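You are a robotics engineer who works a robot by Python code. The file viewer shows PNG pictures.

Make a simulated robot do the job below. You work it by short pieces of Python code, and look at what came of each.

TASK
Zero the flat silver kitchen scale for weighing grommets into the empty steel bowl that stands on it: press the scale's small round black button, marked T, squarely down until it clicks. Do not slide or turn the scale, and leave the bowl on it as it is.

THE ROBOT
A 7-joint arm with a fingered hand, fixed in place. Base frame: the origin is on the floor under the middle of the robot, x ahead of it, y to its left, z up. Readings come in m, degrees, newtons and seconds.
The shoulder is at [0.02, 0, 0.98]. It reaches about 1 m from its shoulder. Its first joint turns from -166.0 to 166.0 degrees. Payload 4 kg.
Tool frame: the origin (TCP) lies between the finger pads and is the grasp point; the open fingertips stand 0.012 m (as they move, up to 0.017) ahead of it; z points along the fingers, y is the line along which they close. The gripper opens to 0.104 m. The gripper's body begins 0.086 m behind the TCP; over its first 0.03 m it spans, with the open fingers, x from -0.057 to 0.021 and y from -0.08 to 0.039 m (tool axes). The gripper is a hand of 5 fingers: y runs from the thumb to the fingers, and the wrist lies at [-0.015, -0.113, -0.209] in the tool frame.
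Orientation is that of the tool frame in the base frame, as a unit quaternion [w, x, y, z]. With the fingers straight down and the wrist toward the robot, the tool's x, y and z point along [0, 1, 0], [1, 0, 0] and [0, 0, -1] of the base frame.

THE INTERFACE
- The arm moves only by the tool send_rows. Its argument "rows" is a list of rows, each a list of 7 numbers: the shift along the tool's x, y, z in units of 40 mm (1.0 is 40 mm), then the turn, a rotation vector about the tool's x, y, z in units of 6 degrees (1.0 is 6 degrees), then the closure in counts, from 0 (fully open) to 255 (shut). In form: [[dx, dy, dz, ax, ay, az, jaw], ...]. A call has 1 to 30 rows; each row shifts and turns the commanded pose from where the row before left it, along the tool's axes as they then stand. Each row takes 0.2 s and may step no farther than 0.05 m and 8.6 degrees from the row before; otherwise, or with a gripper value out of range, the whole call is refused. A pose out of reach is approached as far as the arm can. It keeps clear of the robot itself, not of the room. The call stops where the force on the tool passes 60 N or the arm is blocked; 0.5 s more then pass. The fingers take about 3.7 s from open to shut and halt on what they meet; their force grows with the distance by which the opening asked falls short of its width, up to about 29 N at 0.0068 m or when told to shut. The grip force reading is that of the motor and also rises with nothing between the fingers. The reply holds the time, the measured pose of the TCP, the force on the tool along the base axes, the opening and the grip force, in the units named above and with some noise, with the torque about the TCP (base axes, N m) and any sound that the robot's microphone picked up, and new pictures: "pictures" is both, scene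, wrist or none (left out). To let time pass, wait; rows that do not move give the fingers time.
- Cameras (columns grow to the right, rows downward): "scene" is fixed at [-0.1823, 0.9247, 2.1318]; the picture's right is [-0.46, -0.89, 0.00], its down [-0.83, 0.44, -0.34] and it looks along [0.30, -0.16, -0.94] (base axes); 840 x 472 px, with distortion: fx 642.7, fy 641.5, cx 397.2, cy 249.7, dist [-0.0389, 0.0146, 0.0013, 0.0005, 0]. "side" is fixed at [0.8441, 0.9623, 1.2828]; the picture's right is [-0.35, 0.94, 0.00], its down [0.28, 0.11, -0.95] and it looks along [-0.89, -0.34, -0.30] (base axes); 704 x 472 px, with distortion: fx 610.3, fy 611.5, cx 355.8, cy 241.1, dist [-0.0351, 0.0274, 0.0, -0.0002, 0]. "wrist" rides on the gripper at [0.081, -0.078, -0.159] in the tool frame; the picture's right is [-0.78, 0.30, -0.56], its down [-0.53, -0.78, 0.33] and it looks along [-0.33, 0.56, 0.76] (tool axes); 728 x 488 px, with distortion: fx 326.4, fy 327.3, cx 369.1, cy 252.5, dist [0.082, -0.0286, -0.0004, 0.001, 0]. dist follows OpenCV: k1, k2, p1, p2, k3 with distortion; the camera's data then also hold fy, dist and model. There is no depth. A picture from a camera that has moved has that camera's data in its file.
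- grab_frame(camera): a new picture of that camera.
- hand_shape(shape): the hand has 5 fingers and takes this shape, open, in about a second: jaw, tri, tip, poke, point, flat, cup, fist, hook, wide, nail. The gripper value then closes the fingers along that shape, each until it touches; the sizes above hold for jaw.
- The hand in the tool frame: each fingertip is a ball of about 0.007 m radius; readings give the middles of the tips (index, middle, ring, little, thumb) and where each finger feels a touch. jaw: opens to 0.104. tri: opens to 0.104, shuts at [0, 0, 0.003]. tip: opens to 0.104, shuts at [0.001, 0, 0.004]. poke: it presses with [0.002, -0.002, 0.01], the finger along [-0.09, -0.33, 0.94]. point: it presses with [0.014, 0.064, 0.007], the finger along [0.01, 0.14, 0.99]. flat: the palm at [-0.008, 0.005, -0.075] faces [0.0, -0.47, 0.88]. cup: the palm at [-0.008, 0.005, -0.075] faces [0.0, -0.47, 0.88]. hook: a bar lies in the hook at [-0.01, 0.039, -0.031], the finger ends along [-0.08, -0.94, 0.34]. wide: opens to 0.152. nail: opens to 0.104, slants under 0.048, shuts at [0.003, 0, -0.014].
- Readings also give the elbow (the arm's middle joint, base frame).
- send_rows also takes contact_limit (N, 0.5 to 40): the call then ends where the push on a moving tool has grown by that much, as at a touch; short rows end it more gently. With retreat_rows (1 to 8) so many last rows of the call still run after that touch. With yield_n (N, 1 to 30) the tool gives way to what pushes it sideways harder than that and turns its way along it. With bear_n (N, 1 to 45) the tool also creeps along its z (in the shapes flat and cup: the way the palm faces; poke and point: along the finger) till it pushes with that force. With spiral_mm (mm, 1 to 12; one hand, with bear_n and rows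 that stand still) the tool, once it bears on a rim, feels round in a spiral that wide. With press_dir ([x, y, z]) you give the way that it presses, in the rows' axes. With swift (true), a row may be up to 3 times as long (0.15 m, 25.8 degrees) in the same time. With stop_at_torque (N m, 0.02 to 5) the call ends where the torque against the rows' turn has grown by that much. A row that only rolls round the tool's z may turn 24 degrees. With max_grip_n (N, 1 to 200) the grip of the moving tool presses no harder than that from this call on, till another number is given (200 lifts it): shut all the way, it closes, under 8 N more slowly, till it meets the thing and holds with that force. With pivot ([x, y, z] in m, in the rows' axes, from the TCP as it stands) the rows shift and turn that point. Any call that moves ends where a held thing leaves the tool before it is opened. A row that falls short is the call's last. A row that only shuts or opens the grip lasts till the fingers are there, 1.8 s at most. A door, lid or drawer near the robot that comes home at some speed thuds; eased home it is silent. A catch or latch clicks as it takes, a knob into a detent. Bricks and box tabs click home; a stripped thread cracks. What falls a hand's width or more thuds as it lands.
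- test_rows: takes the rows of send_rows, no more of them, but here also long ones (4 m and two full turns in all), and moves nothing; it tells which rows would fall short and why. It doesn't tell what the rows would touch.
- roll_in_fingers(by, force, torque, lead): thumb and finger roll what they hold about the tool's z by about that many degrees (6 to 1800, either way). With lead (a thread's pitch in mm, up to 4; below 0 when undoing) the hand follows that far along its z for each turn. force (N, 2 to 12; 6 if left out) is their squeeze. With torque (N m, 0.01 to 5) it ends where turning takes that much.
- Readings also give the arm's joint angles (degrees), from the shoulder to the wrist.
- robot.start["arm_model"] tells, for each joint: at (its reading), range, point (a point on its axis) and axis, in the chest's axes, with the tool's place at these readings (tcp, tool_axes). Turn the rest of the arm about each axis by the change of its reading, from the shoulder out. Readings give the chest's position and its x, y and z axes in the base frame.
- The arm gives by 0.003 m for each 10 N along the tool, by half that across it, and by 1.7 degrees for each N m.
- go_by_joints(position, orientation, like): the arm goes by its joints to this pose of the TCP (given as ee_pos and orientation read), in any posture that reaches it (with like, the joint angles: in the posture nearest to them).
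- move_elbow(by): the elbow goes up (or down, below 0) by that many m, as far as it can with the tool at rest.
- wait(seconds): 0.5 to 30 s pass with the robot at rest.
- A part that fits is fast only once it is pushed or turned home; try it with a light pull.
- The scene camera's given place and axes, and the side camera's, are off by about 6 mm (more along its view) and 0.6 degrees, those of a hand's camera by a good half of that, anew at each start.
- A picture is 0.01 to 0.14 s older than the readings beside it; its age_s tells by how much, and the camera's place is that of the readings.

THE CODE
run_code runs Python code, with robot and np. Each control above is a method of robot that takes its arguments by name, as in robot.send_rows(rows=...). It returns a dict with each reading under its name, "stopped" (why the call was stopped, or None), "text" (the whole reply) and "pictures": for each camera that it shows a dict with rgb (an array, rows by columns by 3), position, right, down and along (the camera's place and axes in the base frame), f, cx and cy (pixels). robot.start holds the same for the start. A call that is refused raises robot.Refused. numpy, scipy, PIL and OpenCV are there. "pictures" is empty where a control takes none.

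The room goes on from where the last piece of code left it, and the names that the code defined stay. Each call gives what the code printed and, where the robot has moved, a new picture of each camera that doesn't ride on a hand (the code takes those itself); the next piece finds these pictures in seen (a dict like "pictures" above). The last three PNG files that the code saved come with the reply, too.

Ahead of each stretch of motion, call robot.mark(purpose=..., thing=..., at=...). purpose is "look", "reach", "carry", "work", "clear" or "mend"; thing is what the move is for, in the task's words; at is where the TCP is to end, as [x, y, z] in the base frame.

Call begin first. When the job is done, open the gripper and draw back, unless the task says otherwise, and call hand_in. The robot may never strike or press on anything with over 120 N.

Request:
begin()

```text
The code runs in /workdir/runs/start0.
clock: 0.0
ee_pos: [0.2729, 0.4322, 1.1324]
orientation: [0.0, 0.707, 0.707, 0.0]
contact_force: [-0.2, -0.4, 0.0]
moment: [-0.01, -0.01, -0.03]
width: 0.1036
finger_force: 0.1
shape: jaw
fingertips: [[0.0055, 0.0584, 0.0033], [-0.0106, 0.0587, 0.0032], [-0.0281, 0.059, 0.0001], [-0.0433, 0.0573, -0.0189], [-0.0002, -0.0586, 0.0023]]
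joint angles: [-117.3, 14.3, -56.5, 83.1, -21.8, 72.4, 67.1]
elbow: [-0.0252, 0.0845, 1.3476]
chest position: [-0.0001, 0.0001, 0.9795]
chest axes: [[1.0, 0.0, 0.0], [0.0, 1.0, 0.0], [0.0, 0.0, 1.0]]
at 0 s; pictures: scene, side
```

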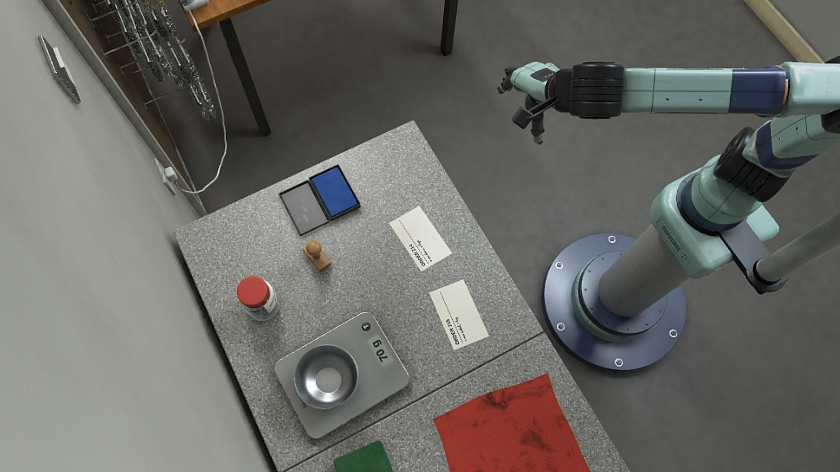

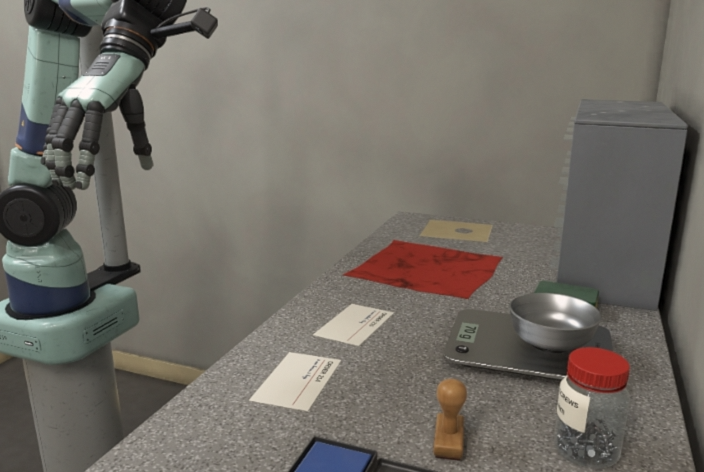

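```python
from PIL import Image
import cv2
s=robot.start
print(s.keys())
P=s['pictures']
for k,p in P.items():
    print(k,{a:b for a,b in p.items() if a!='rgb'})
print(s['arm_model'])
def crop(p,box,k,name):
    im=Image.fromarray(p['rgb']).crop(box)
    im=im.resize((im.width*k,im.height*k),Image.BICUBIC); im.save(name)
crop(P['scene'],(265,295,425,445),6,'a.png')
crop(P['side'],(430,280,630,400),5,'b.png')
w=robot.grab_frame(camera='wrist')
print(w.keys())
Image.fromarray(w['pictures']['wrist']['rgb']).save('c.png')
```

```text
dict_keys(['stopped', 'text', 'clock', 'ee_pos', 'orientation', 'contact_force', 'moment', 'width', 'finger_force', 'shape', 'fingertips', 'joint angles', 'elbow', 'chest position', 'chest axes', 'pictures', 'arm_model'])
scene {'position': array([-0.1823,  0.9247,  2.1318]), 'right': array([-0.4643, -0.8857,  0.    ]), 'down': array([-0.8317,  0.436 , -0.3438]), 'along': array([ 0.3045, -0.1596, -0.9391]), 'f': 642.7, 'cx': 397.2, 'cy': 249.7, 'fy': 641.5, 'dist': array([-0.0389,  0.0146,  0.0013,  0.0005,  0.    ]), 'model': 'radial', 'age_s': 0.055}
wrist {'position': array([0.1937, 0.5139, 1.2914]), 'right': array([ 0.2956, -0.7755,  0.5578]), 'down': array([-0.777 , -0.535 , -0.3319]), 'along': array([ 0.5557, -0.3352, -0.7608]), 'f': 326.4, 'cx': 369.1, 'cy': 252.5, 'fy': 327.3, 'dist': array([ 0.082 , -0.0286, -0.0004,  0.001 ,  0.    ]), 'model': 'radial', 'age_s': 0.03}
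side {'position': array([0.8441, 0.9623, 1.2828]), 'right': array([-0.3533,  0.9355,  0.    ]), 'down': array([ 0.285 ,  0.1076, -0.9525]), 'along': array([-0.891 , -0.3365, -0.3046]), 'f': 610.3, 'cx': 355.8, 'cy': 241.1, 'fy': 611.5, 'dist': array([-0.0351,  0.0274,  0.    , -0.0002,  0.    ]), 'model': 'radial', 'age_s': 0.054}
{'at': [-117.3, 14.3, -56.49, 83.08, -21.79, 72.37, 67.11], 'range': [[-164.0, 164.0], [-84.0, 118.0], [-147.0, 147.0], [2.0, 152.0], [-164.0, 164.0], [-115.0, 115.0], [-172.0, 172.0]], 'point': [[0.02, 0.0, -0.19], [0.02, 0.0, 0.0], [0.0071, 0.025, 0.1105], [-0.0231, 0.0834, 0.3682], [0.0351, 0.1902, 0.3659], [0.1587, 0.4171, 0.3611], [0.2008, 0.4171, 0.3052]], 'axis': [[0.0, 0.0, -1.0], [-0.8886, -0.4586, 0.0], [-0.1133, 0.2195, 0.969], [-0.8612, 0.4647, -0.206], [0.4783, 0.878, -0.0187], [-0.7357, 0.389, -0.5545], [0.6019, 0.0, -0.7986]], 'slides': [False, False, False, False, False, False, False], 'tcp': [0.2722, 0.4321, 0.1519], 'tool_axes': [[0.0001, 1.0, 0.0], [1.0, -0.0001, 0.0001], [0.0001, 0.0, -1.0]]}
dict_keys(['stopped', 'text', 'taken', 'pictures'])
at 0 s; pictures: a.png, b.png, c.png
```

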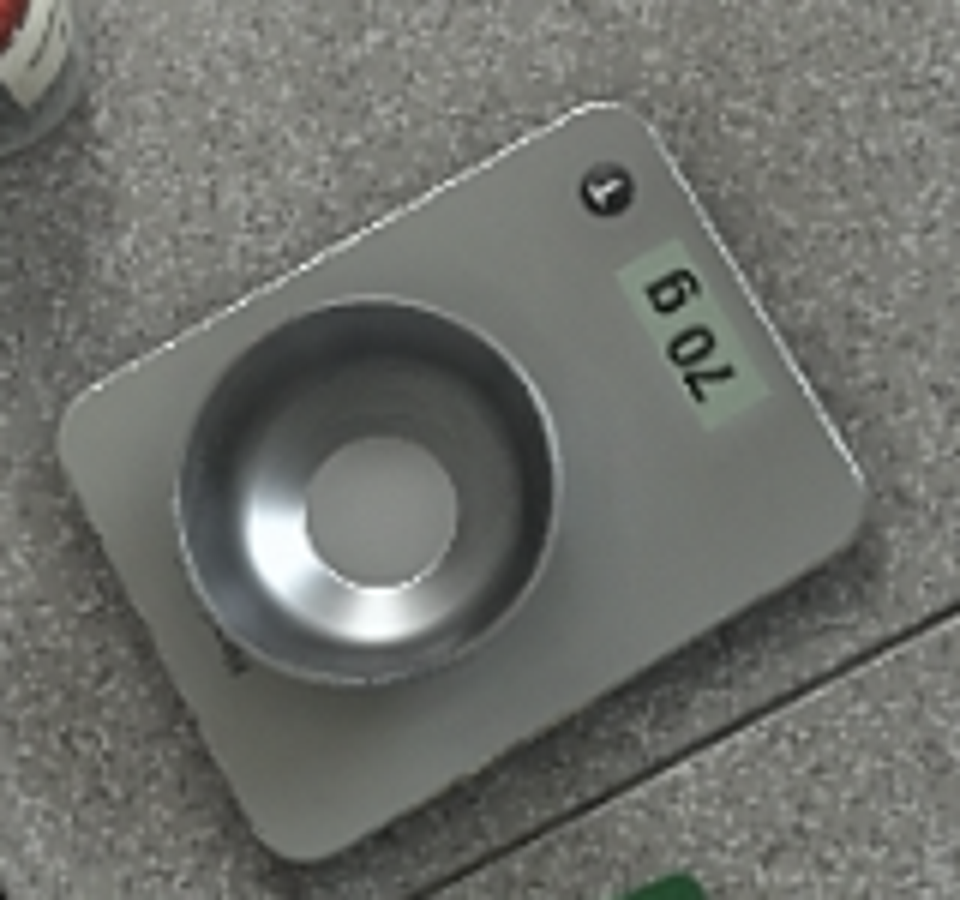

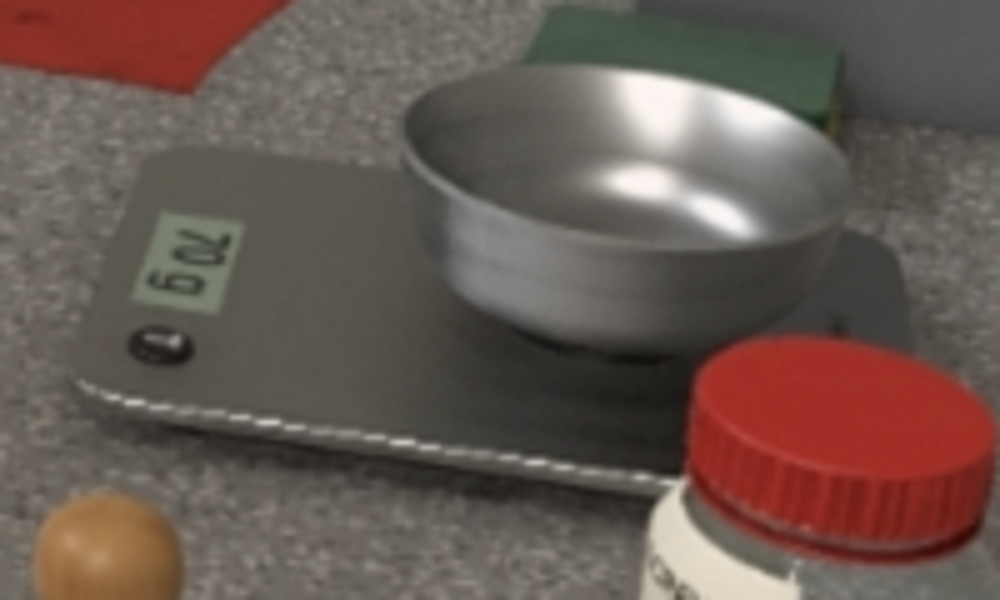

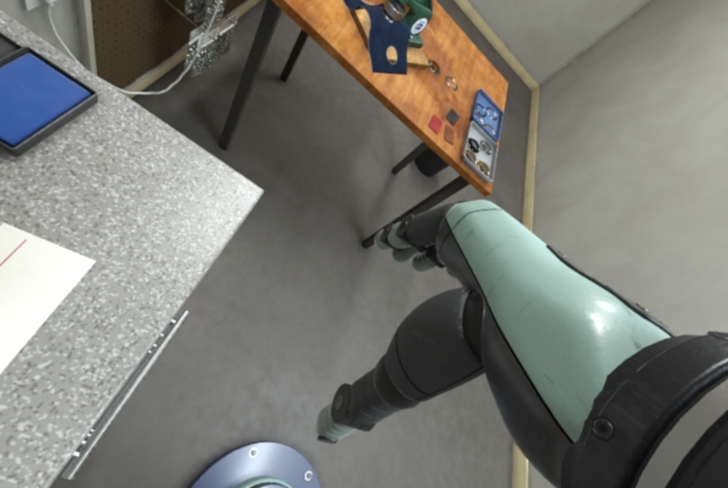

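```python
def ray(p,uv):
    K=np.array([[p['f'],0,p['cx']],[0,p.get('fy',p['f']),p['cy']],[0,0,1]])
    n=cv2.undistortPoints(np.array([[uv]],float),K,np.array(p['dist'],float))[0,0]
    d=n[0]*p['right']+n[1]*p['down']+p['along']
    return np.array(p['position']),d/np.linalg.norm(d)
def tri(rs):
    A=np.zeros((3,3));b=np.zeros(3)
    for o,d in rs:
        M=np.eye(3)-np.outer(d,d);A+=M;b+=M@o
    x=np.linalg.solve(A,b)
    return x,[np.linalg.norm(np.cross(x-o,d)) for o,d in rs]
def proj(p,X):
    X=np.array(X)-p['position']
    c=np.array([X@p['right'],X@p['down'],X@p['along']])
    K=np.array([[p['f'],0,p['cx']],[0,p.get('fy',p['f']),p['cy']],[0,0,1]])
    return cv2.projectPoints(c[None],np.zeros(3),np.zeros(3),K,np.array(p['dist'],float))[0][0,0]
def onz(p,uv,z):
    o,d=ray(p,uv);return o+d*(z-o[2])/d[2]
a=lambda u,v:(265+(u+.5)/6-.5,295+(v+.5)/6-.5)
b=lambda u,v:(430+(u+.5)/5-.5,280+(v+.5)/5-.5)
pairs={'button':(a(607,188),b(162,341)),'d1':(a(672,238),b(133,301)),'d2':(a(616,272),b(220,313)),'d3':(a(714,432),b(245,222)),'d4':(a(771,397),b(162,212)),'bowl':(a(369,490),b(627,157)),'lid':((253.5,291),b(845,408)),'stamp':((313,247),(451,393)),
'paperA':((419,205.5),(250,400)),'paperA2':((389,223),(308,411)),'paperB':((489,335),(352,304)),'paperB2':((456,350),(394,312))}
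for k,(u,v) in pairs.items():
    x,e=tri([ray(P['scene'],u),ray(P['side'],v)]);print(k,x.round(4),np.round(e,4))
print(tri([ray(P['scene'],(414,121)),ray(P['wrist'],(264,190))]))
print(tri([ray(P['scene'],(419,205.5)),ray(P['wrist'],(96,261))]))
print(tri([ray(P['side'],(250,400)),ray(P['wrist'],(96,261))]))
```

```text
button [0.1059 0.8398 0.8974] [0.0038 0.0038]
d1 [0.0818 0.8277 0.8955] [0.0045 0.0045]
d2 [0.08   0.8502 0.8953] [0.0032 0.0032]
d3 [0.0189 0.8461 0.895 ] [0.0029 0.0029]
d4 [0.0207 0.8234 0.8949] [0.0043 0.0043]
bowl [0.0441 0.9509 0.9429] [0.003 0.003]
lid [0.243  1.0019 0.9795] [0.0031 0.0031]
stamp [0.2879 0.8628 0.9384] [0.0043 0.0043]
paperA [0.2926 0.6213 0.8788] [0.0028 0.0028]
paperA2 [0.2869 0.6957 0.8774] [0.0033 0.0033]
paperB [-0.0194  0.6319  0.878 ] [0.0023 0.0023]
paperB2 [-0.0152  0.705   0.8773] [0.0018 0.0018]
(array([0.50258063, 0.52185657, 0.84153445]), [np.float64(0.0031286588675740233), np.float64(0.003128658867573834)])
(array([0.30383682, 0.61546733, 0.84397802]), [np.float64(0.0007206530766328858), np.float64(0.0007206530766326924)])
(array([0.29237573, 0.61214539, 0.87658118]), [np.float64(0.0051077953278261656), np.float64(0.005107795327826214)])
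at 0 s; pictures: none, as the robot has not moved
```

```python
from scipy.spatial.transform import Rotation as Rot, Slerp
def R_of(r):
    q=r['orientation'];return Rot.from_quat([q[1],q[2],q[3],q[0]])
tip=np.array([0.002,-0.002,0.01]); fd=np.array([-0.09,-0.33,0.94]);fd/=np.linalg.norm(fd)
def Rgoal(yaw):
    R0=Rot.from_euler('z',yaw,degrees=True)*Rot.from_matrix(np.array([[0,1,0],[1,0,0],[0,0,-1]]).T)
    f=R0.apply(fd);ax=np.cross(f,[0,0,-1]);an=np.arcsin(np.linalg.norm(ax))
    return Rot.from_rotvec(ax/np.linalg.norm(ax)*an)*R0
def rows_to(p0,R0,p1,R1,n,jaw=0,ease=True):
    t=np.linspace(0,1,n+1)
    if ease: t=0.5*t+0.5*(3*t**2-2*t**3)
    sl=Slerp([0,1],Rot.concatenate([R0,R1]))
    rows=[];p0=np.array(p0,float);p1=np.array(p1,float)
    for i in range(n):
        Ra,Rb=sl(t[i]),sl(min(t[i+1],1))
        d=Ra.inv().apply((p1-p0)*(t[i+1]-t[i]))/0.04
        r=np.degrees((Ra.inv()*Rb).as_rotvec())/6
        rows.append([*map(float,d),*map(float,r),jaw])
    return rows
btn=np.array([0.106,0.838,0.897])
for yaw in (60,70,80):
    Rg=Rgoal(yaw)
    pg=btn+[0,0,0.09]-Rg.apply(tip)
    rows=rows_to(s['ee_pos'],R_of(s),pg,Rg,16)
    rows2=rows_to(pg,Rg,pg-[0,0,0.11],Rg,4)
    print(yaw,pg,Rg.apply([-0.015,-0.113,-0.209]),Rg.apply([0.081,-0.078,-0.159]),robot.test_rows(rows=rows+rows2)['text'])
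# check of fixed cameras against fingertips
ft=R_of(s).apply(s['fingertips'])+s['ee_pos']
for cam,box,k,nm in (('scene',(485,50,575,155),8,'a.png'),('side',(30,90,170,200),7,'b.png'),('wrist',(290,190,490,460),4,'c.png')):
    im=np.array(Image.fromarray(P[cam]['rgb']).crop(box).resize(((box[2]-box[0])*k,(box[3]-box[1])*k),Image.BICUBIC))
    for f in ft:
        u=proj(P[cam],f);c=(u-box[:2]+.5)*k-.5
        cv2.circle(im,(int(c[0]),int(c[1])),int(k*P[cam]['f']*0.007/((f-P[cam]['position'])@P[cam]['along'])),(255,0,0),1)
    Image.fromarray(im).save(nm)
```

```text
60 [0.1078402  0.83534335 0.99687704] [-0.05996604 -0.16788942  0.15777268] [-0.12215851 -0.07648509  0.13097071] every row is in reach
fingertips at the last pose, as now bent (base frame): [[0.13, 0.886, 0.903], [0.146, 0.879, 0.901], [0.16, 0.869, 0.903], [0.171, 0.854, 0.919], [0.079, 0.788, 0.865]]
70 [0.10827357 0.83570326 0.99687704] [-0.02990133 -0.1757518   0.15777268] [-0.10702115 -0.09653572  0.13097071] every row is in reach
fingertips at the last pose, as now bent (base frame): [[0.122, 0.89, 0.903], [0.138, 0.885, 0.901], [0.154, 0.878, 0.903], [0.167, 0.865, 0.919], [0.088, 0.784, 0.865]]
80 [0.10863785 0.83613295 0.99687704] [ 0.00107192 -0.17827404  0.15777268] [-0.08863201 -0.11365315  0.13097071] every row is in reach
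fingertips at the last pose, as now bent (base frame): [[0.112, 0.892, 0.903], [0.129, 0.89, 0.901], [0.146, 0.886, 0.903], [0.161, 0.876, 0.919], [0.097, 0.782, 0.865]]
at 0 s; pictures: scene, side, a.png, b.png, c.png
```

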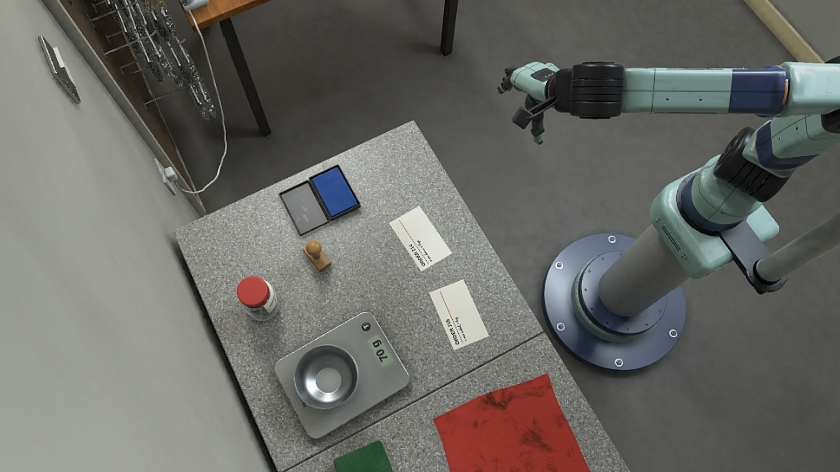

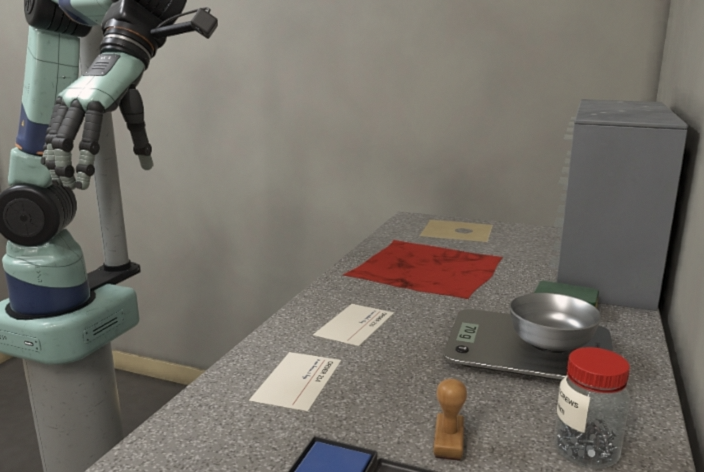

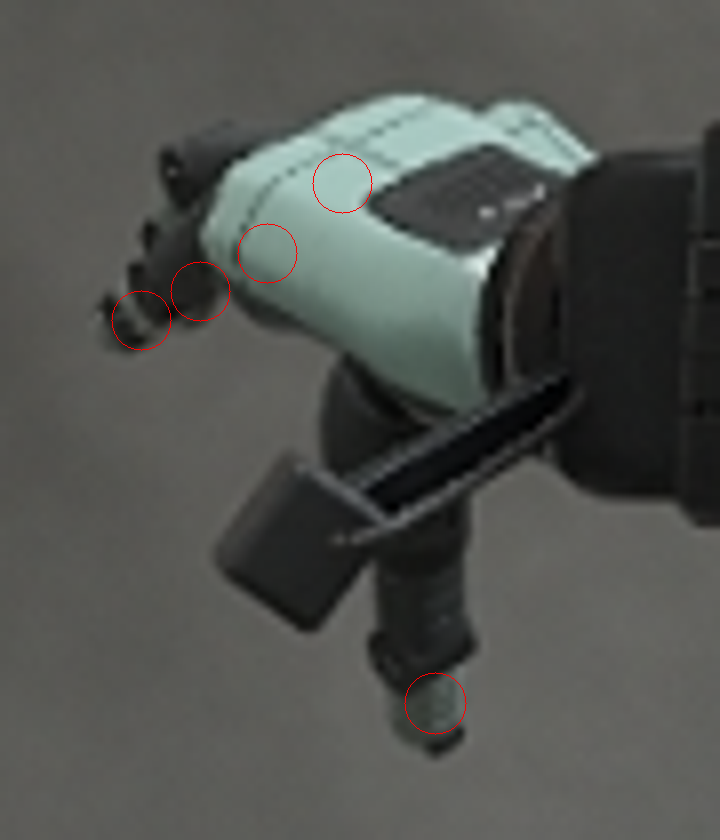

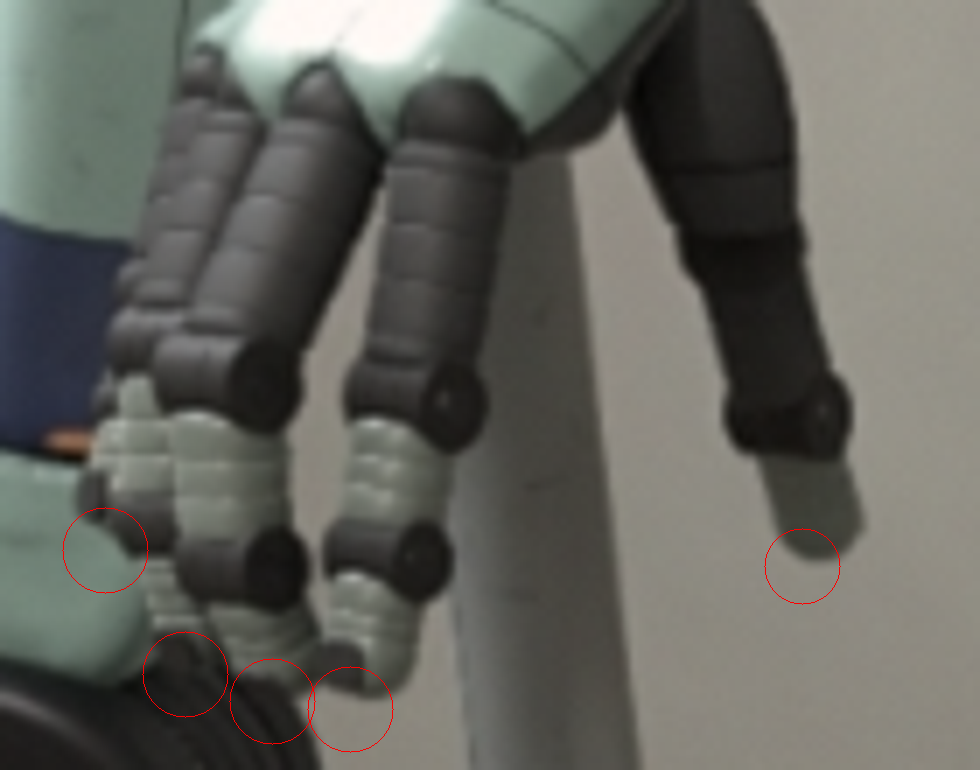

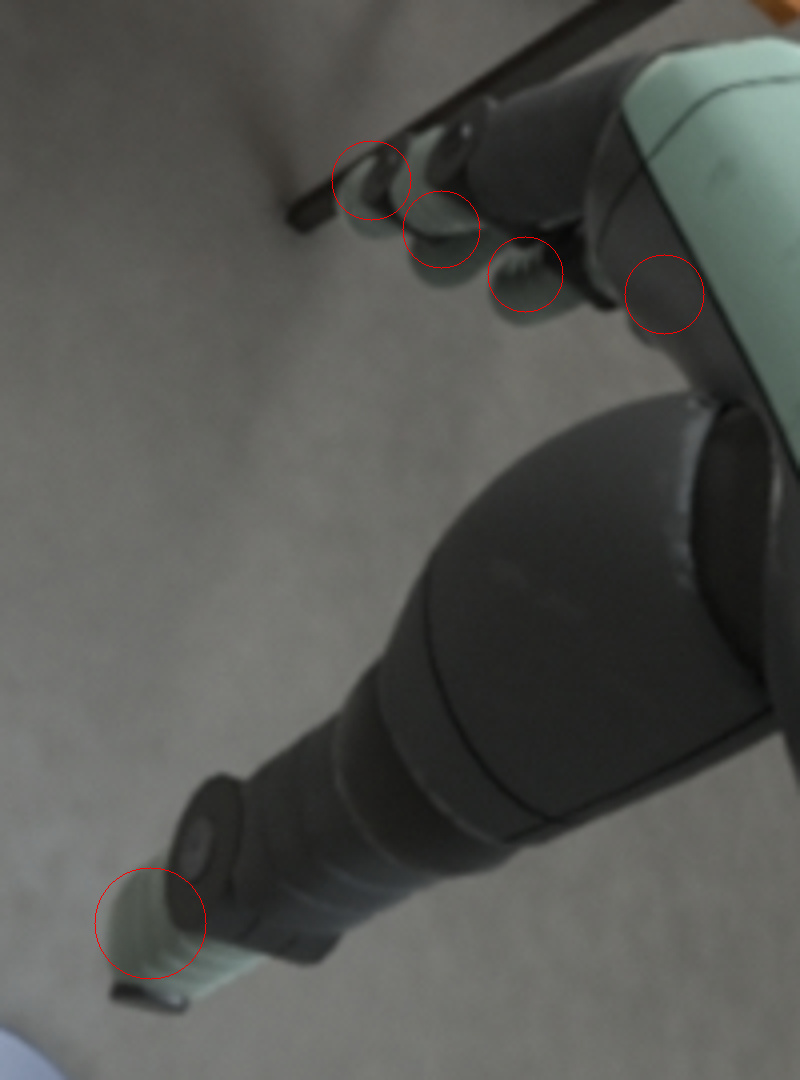

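```python
off={'scene':np.array([-0.6,1.0]),'side':np.array([2.2,-7.5]),'wrist':np.array([1.5,4.5])}
btn,e=tri([ray(P['scene'],np.array(pairs['button'][0])-off['scene']),ray(P['side'],np.array(pairs['button'][1])-off['side'])]);print(btn,e)
Rg=Rgoal(70)
pg=btn+[0,0,0.08]-Rg.apply(tip)
robot.mark(purpose='reach',thing="the scale's round black button, marked T",at=[float(v) for v in pg])
r=robot.hand_shape(shape='poke');print(r['text'])
rows=rows_to(r['ee_pos'],R_of(r),pg,Rg,15)
print(robot.test_rows(rows=rows)['text'])
r=robot.send_rows(rows=rows);print(r['text'])
r1=r
W1=robot.grab_frame(camera='wrist')['pictures']['wrist']
Image.fromarray(W1['rgb']).resize((1456,976),Image.BICUBIC).save('c.png')
print(proj(W1,btn))
```

```text
[0.109416   0.83759661 0.88764229] [np.float64(0.0033682010272462356), np.float64(0.003368201027246269)]
clock: 1.6
ee_pos: [0.2728, 0.4321, 1.1324]
orientation: [0.0, 0.707, 0.707, 0.0]
contact_force: [-0.2, 0.3, 1.0]
moment: [0.02, -0.02, -0.03]
width: 0.0001
finger_force: 0.1
shape: poke
fingertips: [[0.0007, 0.0054, 0.006], [-0.0088, -0.0041, -0.0452], [-0.025, -0.0072, -0.0536], [-0.0378, -0.0095, -0.0577], [0.011, 0.0005, -0.0378]]
joint angles: [-117.3, 14.3, -56.5, 83.1, -21.8, 72.4, 67.1]
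elbow: [-0.0252, 0.0845, 1.3476]
chest position: [-0.0001, 0.0001, 0.9795]
chest axes: [[1.0, 0.0, 0.0], [0.0, 1.0, 0.0], [0.0, 0.0, 1.0]]
every row is in reach
fingertips at the last pose, as now bent (base frame): [[0.112, 0.843, 0.975], [0.117, 0.813, 1.017], [0.131, 0.803, 1.022], [0.142, 0.795, 1.024], [0.1, 0.826, 1.014]]
clock: 5.2
ee_pos: [0.1122, 0.8345, 0.979]
orientation: [-0.016, 0.173, 0.97, 0.172]
contact_force: [0.4, 0.2, -0.1]
moment: [-0.02, 0.02, -0.01]
width: 0.0001
finger_force: 0.0
shape: poke
fingertips: [[0.0031, -0.0006, 0.0035], [-0.009, -0.0042, -0.0468], [-0.0247, -0.0081, -0.055], [-0.0365, -0.0092, -0.0626], [0.0055, -0.0029, -0.0408]]
joint angles: [-89.9, 50.7, -11.7, 52.8, -4.8, 21.6, 22.7]
elbow: [0.0207, 0.2925, 1.2215]
joints allow a turn about the tool's z of: [60.0, -70.0]
chest position: [-0.0001, 0.0001, 0.9795]
chest axes: [[1.0, 0.0, 0.0], [0.0, 1.0, 0.0], [0.0, 0.0, 1.0]]
[293.39994842 375.07579456]
at 5 s; pictures: scene, side, c.png
```

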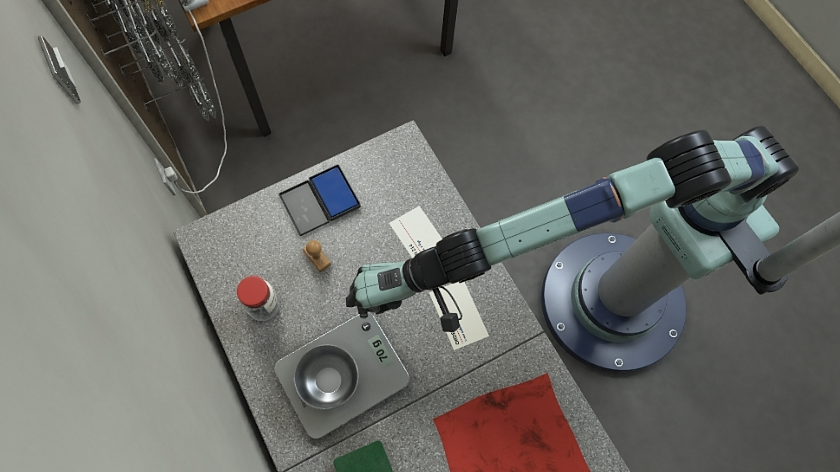

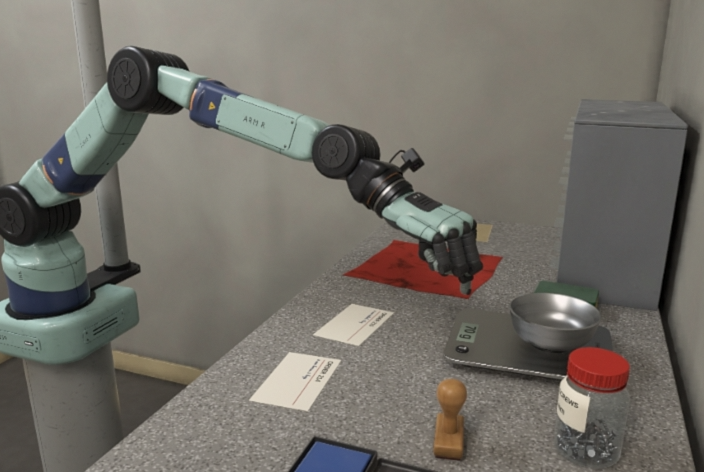

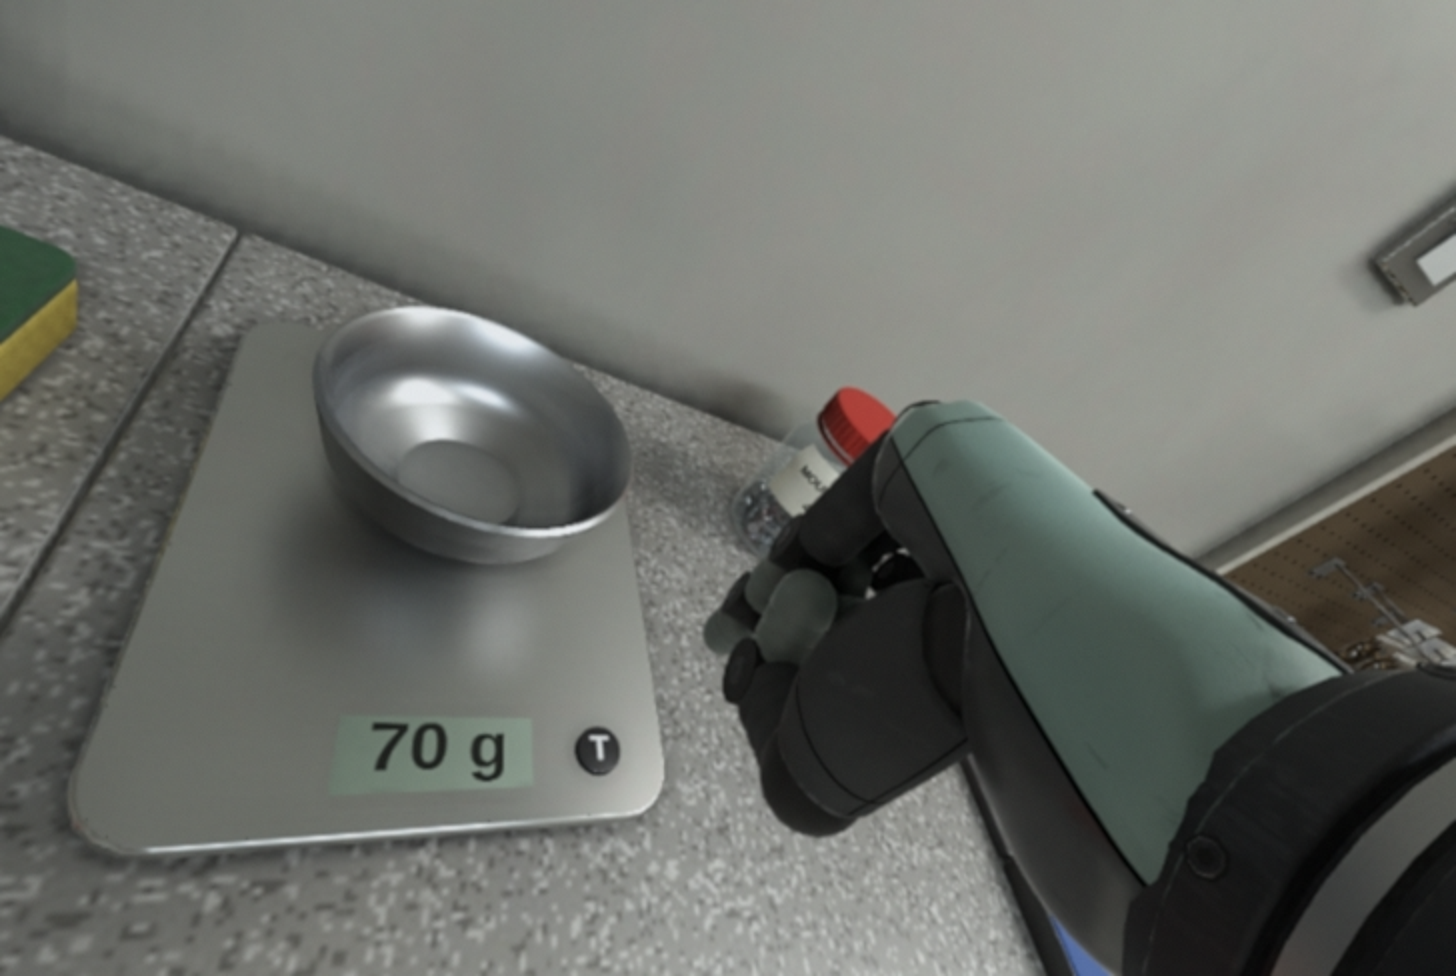

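```python
def avg(cam,n=4):
    ps=[robot.grab_frame(camera=cam)['pictures'][cam] for _ in range(n)]
    p=dict(ps[-1]);p['rgb']=np.mean([q['rgb'] for q in ps],0).astype(np.uint8)
    for k in ('position','right','down','along'):p[k]=np.mean([q[k] for q in ps],0)
    return p
Q={c:avg(c) for c in ('scene','side','wrist')}
f1=R_of(r1).apply(r1['fingertips'][0])+r1['ee_pos'];print(f1)
boxes={'scene':((340,290,390,340),18,'a.png'),'side':((430,270,500,365),10,'b.png'),'wrist':((275,275,395,395),8,'c.png')}
def show(Q,boxes,pts):
  for cam,(box,k,nm) in boxes.items():
    im=np.array(Image.fromarray(Q[cam]['rgb']).crop(box).resize(((box[2]-box[0])*k,(box[3]-box[1])*k),Image.BICUBIC))
    im=(255*(im/255)**0.7).astype(np.uint8)
    for f in pts:
        u=proj(Q[cam],f)+off[cam];c=(u-box[:2]+.5)*k-.5
        print(cam,u,c)
        cv2.circle(im,(int(c[0]),int(c[1])),int(k*Q[cam]['f']*0.007/((f-Q[cam]['position'])@Q[cam]['along'])),(255,0,0),1)
    Image.fromarray(im).save(nm)
show(Q,boxes,[f1,btn])
```

```text
[0.10918207 0.83618051 0.97579251]
scene [365.82375487 313.53029385] [473.32758763 432.04528925]
scene [367.13949248 324.9471647 ] [497.01086465 637.54896463]
side [467.17154231 287.19260813] [376.21542307 176.42608134]
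side [464.50842906 348.30277508] [349.58429061 787.52775081]
wrist [358.91451727 319.08427034] [674.81613814 356.17416273]
wrist [294.89994842 379.57579456] [162.69958739 840.1063565 ]
at 5 s; pictures: a.png, b.png, c.png
```

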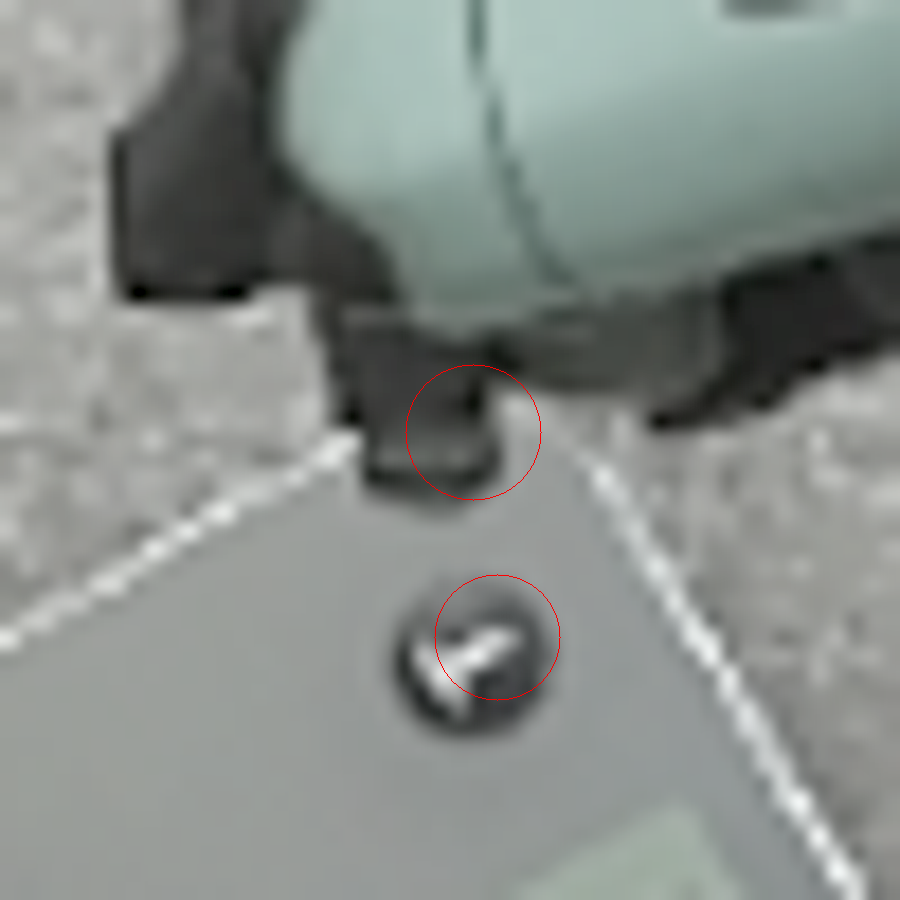

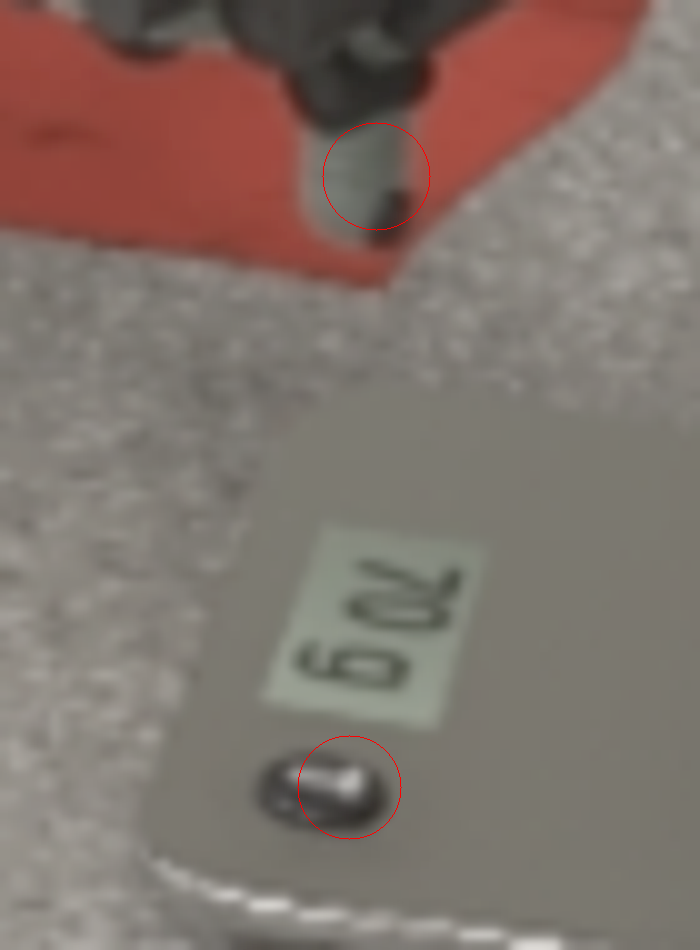

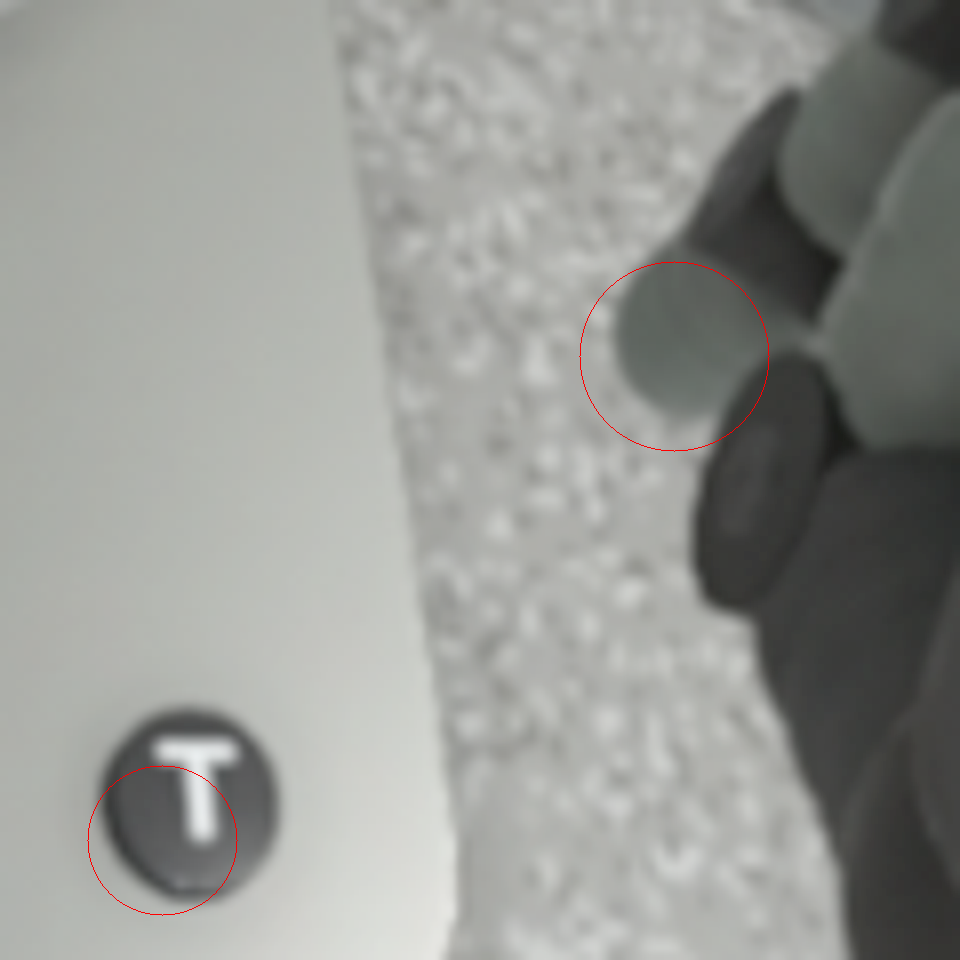

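```python
meas={'scene':((432,452),(469,657)),'side':((354,193),(325,779)),'wrist':((702,328),(198,790))}
rs={}
for cam,(tf,tb) in meas.items():
    box,k,_=boxes[cam]
    un=lambda c:(np.array(c)+.5)/k-.5+box[:2]
    off[cam]=un(tf)-proj(Q[cam],f1)
    rs[cam]=ray(Q[cam],un(tb)-off[cam])
print(off)
print(tri(list(rs.values())))
for x,y in (('scene','side'),('scene','wrist'),('side','wrist')):print(x,y,tri([rs[x],rs[y]]))
print(f1, pg, r1['ee_pos'])
```

```text
{'scene': array([-2.89597709,  2.10859504]), 'side': array([-0.02154231, -5.84260813]), 'wrist': array([4.89798273, 0.97822966])}
(array([0.10830792, 0.83712161, 0.89117598]), [np.float64(0.0006656165289581963), np.float64(0.00046501371841170926), np.float64(0.0008690400214624639)])
scene side (array([0.10807155, 0.83667988, 0.89057847]), [np.float64(0.00016740959368766292), np.float64(0.00016740959368782206)])
scene wrist (array([0.10726763, 0.83676619, 0.89406347]), [np.float64(1.2669469348324671e-05), np.float64(1.2669469348531997e-05)])
side wrist (array([0.10872014, 0.83749628, 0.89115629]), [np.float64(0.0005556872124170191), np.float64(0.0005556872124168608)])
[0.10918207 0.83618051 0.97579251] [0.11168957 0.83529987 0.97751933] [0.1122, 0.8345, 0.979]
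at 5 s; pictures: none, as the robot has not moved
```

```python
btn=np.array([0.1082,0.8370,0.891])
R1=R_of(r1)
d=btn+[0,0,0.007+0.010]-f1
p2=np.array(r1['ee_pos'])+d
robot.mark(purpose='reach',thing="the scale's round black button, marked T",at=[float(v) for v in p2])
r2=robot.send_rows(rows=rows_to(r1['ee_pos'],Rg,p2,Rg,5));print(r2['text'])
f2=R_of(r2).apply(r2['fingertips'][0])+r2['ee_pos'];print(f2)
Q2={c:avg(c,2) for c in ('scene','side','wrist')}
show(Q2,{'side':((430,300,500,365),12,'b.png'),'wrist':((305,275,405,375),8,'c.png')},[f2,btn])
```

```text
clock: 6.5
ee_pos: [0.1113, 0.8361, 0.9103]
orientation: [-0.017, 0.173, 0.969, 0.173]
contact_force: [0.0, 0.3, 0.7]
moment: [0.0, 0.0, -0.03]
width: 0.0001
finger_force: 0.0
shape: poke
fingertips: [[0.0031, -0.0006, 0.0035], [-0.009, -0.0042, -0.0468], [-0.0247, -0.0081, -0.055], [-0.0365, -0.0092, -0.0626], [0.0055, -0.0029, -0.0408]]
joint angles: [-91.4, 54.6, -13.8, 57.0, -5.0, 13.9, 25.5]
elbow: [0.0129, 0.3138, 1.2002]
joints allow a turn about the tool's z of: [60.0, -80.0]
chest position: [-0.0001, 0.0001, 0.9795]
chest axes: [[1.0, 0.0, 0.0], [0.0, 1.0, 0.0], [0.0, 0.0, 1.0]]
[0.10827692 0.83778903 0.90710185]
side [463.40194116 336.530246  ] [406.32329391 443.862952  ]
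side [462.16310812 347.23517563] [391.45729747 572.3221075 ]
wrist [363.5283727  315.97953761] [471.72698162 331.33630087]
wrist [349.70550487 330.59480819] [361.14403895 448.25846554]
at 7 s; pictures: scene, side, b.png, c.png
```

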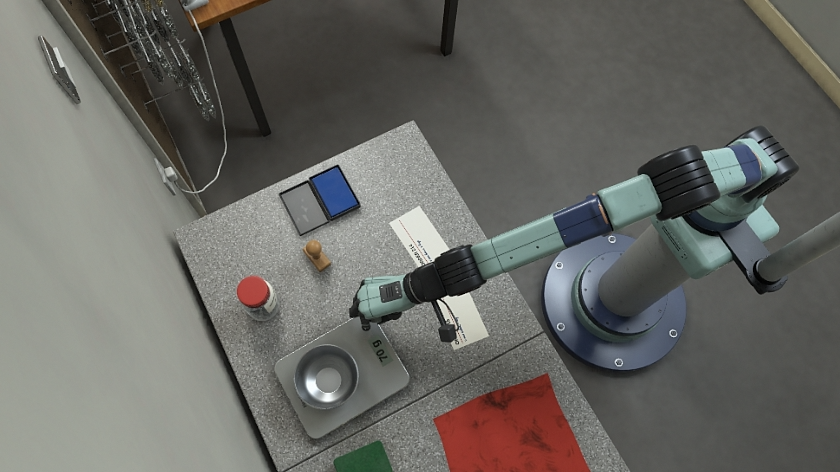

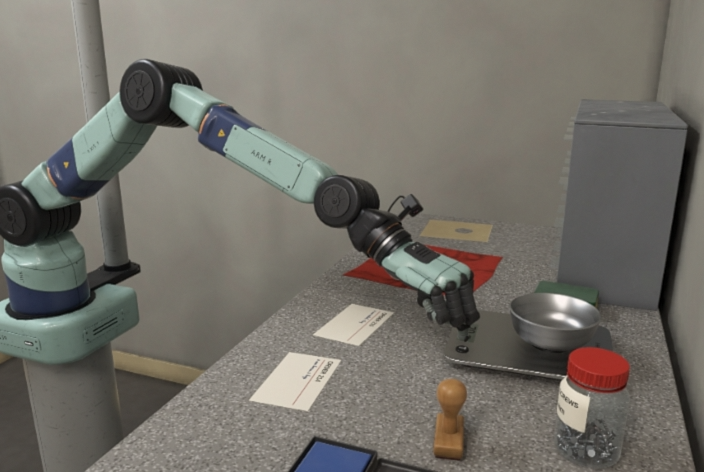

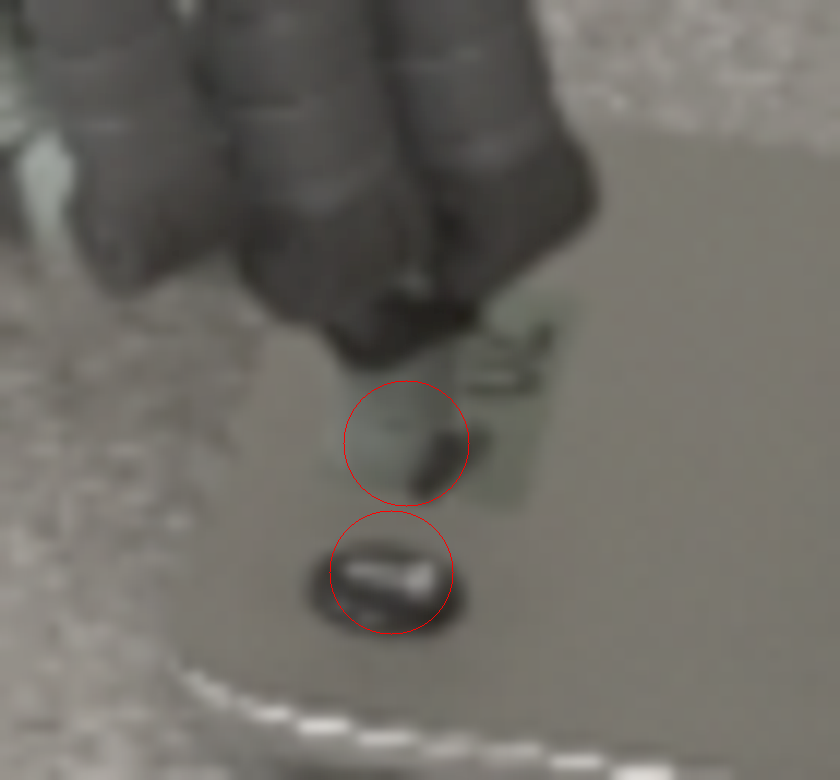

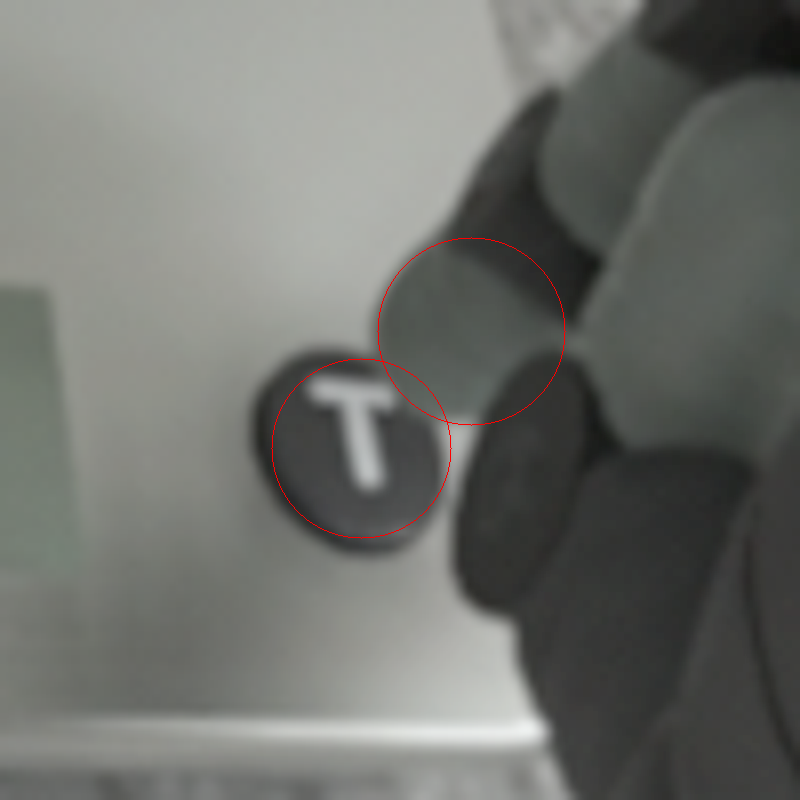

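```python
def step(v):return [*map(float,Rg.inv().apply(v)/0.04),0,0,0,0]
T="the scale's round black button, marked T"
robot.mark(purpose='work',thing=T,at=[0.111,0.8355,0.898])
rows=[step([-0.0002,-0.0003,-0.003])]*2+[step([0,0,-0.0012])]*11
r3=robot.send_rows(rows=rows,contact_limit=5);print(r3['text'])
if 'click' in r3['text'].lower():
    p4=np.array(r3['ee_pos'])+[0,-0.06,0.12]
    robot.mark(purpose='clear',thing=T,at=[float(v) for v in p4])
    r4=robot.send_rows(rows=[step(v) for v in ([0,0,.01],[0,0,.02],[0,-.007,.028],[0,-.018,.028],[0,-.021,.022],[0,-.014,.012])],pictures='wrist');print(r4['text'])
    Image.fromarray(r4['pictures']['wrist']['rgb']).resize((1456,976),Image.BICUBIC).save('c.png')
```

```text
clock: 9.6
ee_pos: [0.1085, 0.8343, 0.8967]
orientation: [-0.017, 0.173, 0.969, 0.173]
contact_force: [0.1, -0.9, 2.4]
moment: [0.04, 0.01, -0.02]
width: 0.0001
finger_force: 0.0
shape: poke
fingertips: [[0.0017, 0.0007, 0.0032], [-0.009, -0.0042, -0.0468], [-0.0247, -0.0081, -0.055], [-0.0365, -0.0092, -0.0626], [0.0055, -0.0029, -0.0408]]
touch: [[0.001, 0.0015, 0.0105], -, -, -, -]
joint angles: [-91.8, 55.4, -14.4, 57.6, -4.9, 12.6, 26.1]
elbow: [0.0089, 0.3146, 1.1972]
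joints allow a turn about the tool's z of: [70.0, -80.0]
chest position: [-0.0001, 0.0, 0.9795]
chest axes: [[1.0, 0.0, 0.0], [0.0, 1.0, 0.0001], [0.0, -0.0001, 1.0]]
heard: click
stopped in row 13: the force on the tool changed by as much as was asked; the commanded pose now lies on the row's line, as far along as the tool got
clock: 11.2
ee_pos: [0.1112, 0.7748, 1.0169]
orientation: [-0.017, 0.173, 0.969, 0.173]
contact_force: [0.3, 0.1, -0.2]
moment: [0.04, -0.01, 0.0]
width: 0.0001
finger_force: 0.0
shape: poke
fingertips: [[0.0017, 0.0007, 0.0032], [-0.009, -0.0042, -0.0468], [-0.0247, -0.0081, -0.055], [-0.0365, -0.0092, -0.0626], [0.0055, -0.0029, -0.0408]]
joint angles: [-91.4, 38.8, -12.4, 67.5, -5.9, 18.6, 22.6]
elbow: [0.0127, 0.239, 1.277]
joints allow a turn about the tool's z of: [80.0, -90.0]
chest position: [-0.0001, 0.0001, 0.9795]
chest axes: [[1.0, 0.0, 0.0], [0.0, 1.0, 0.0], [0.0, 0.0, 1.0]]
at 11 s; pictures: scene, side, c.png
```

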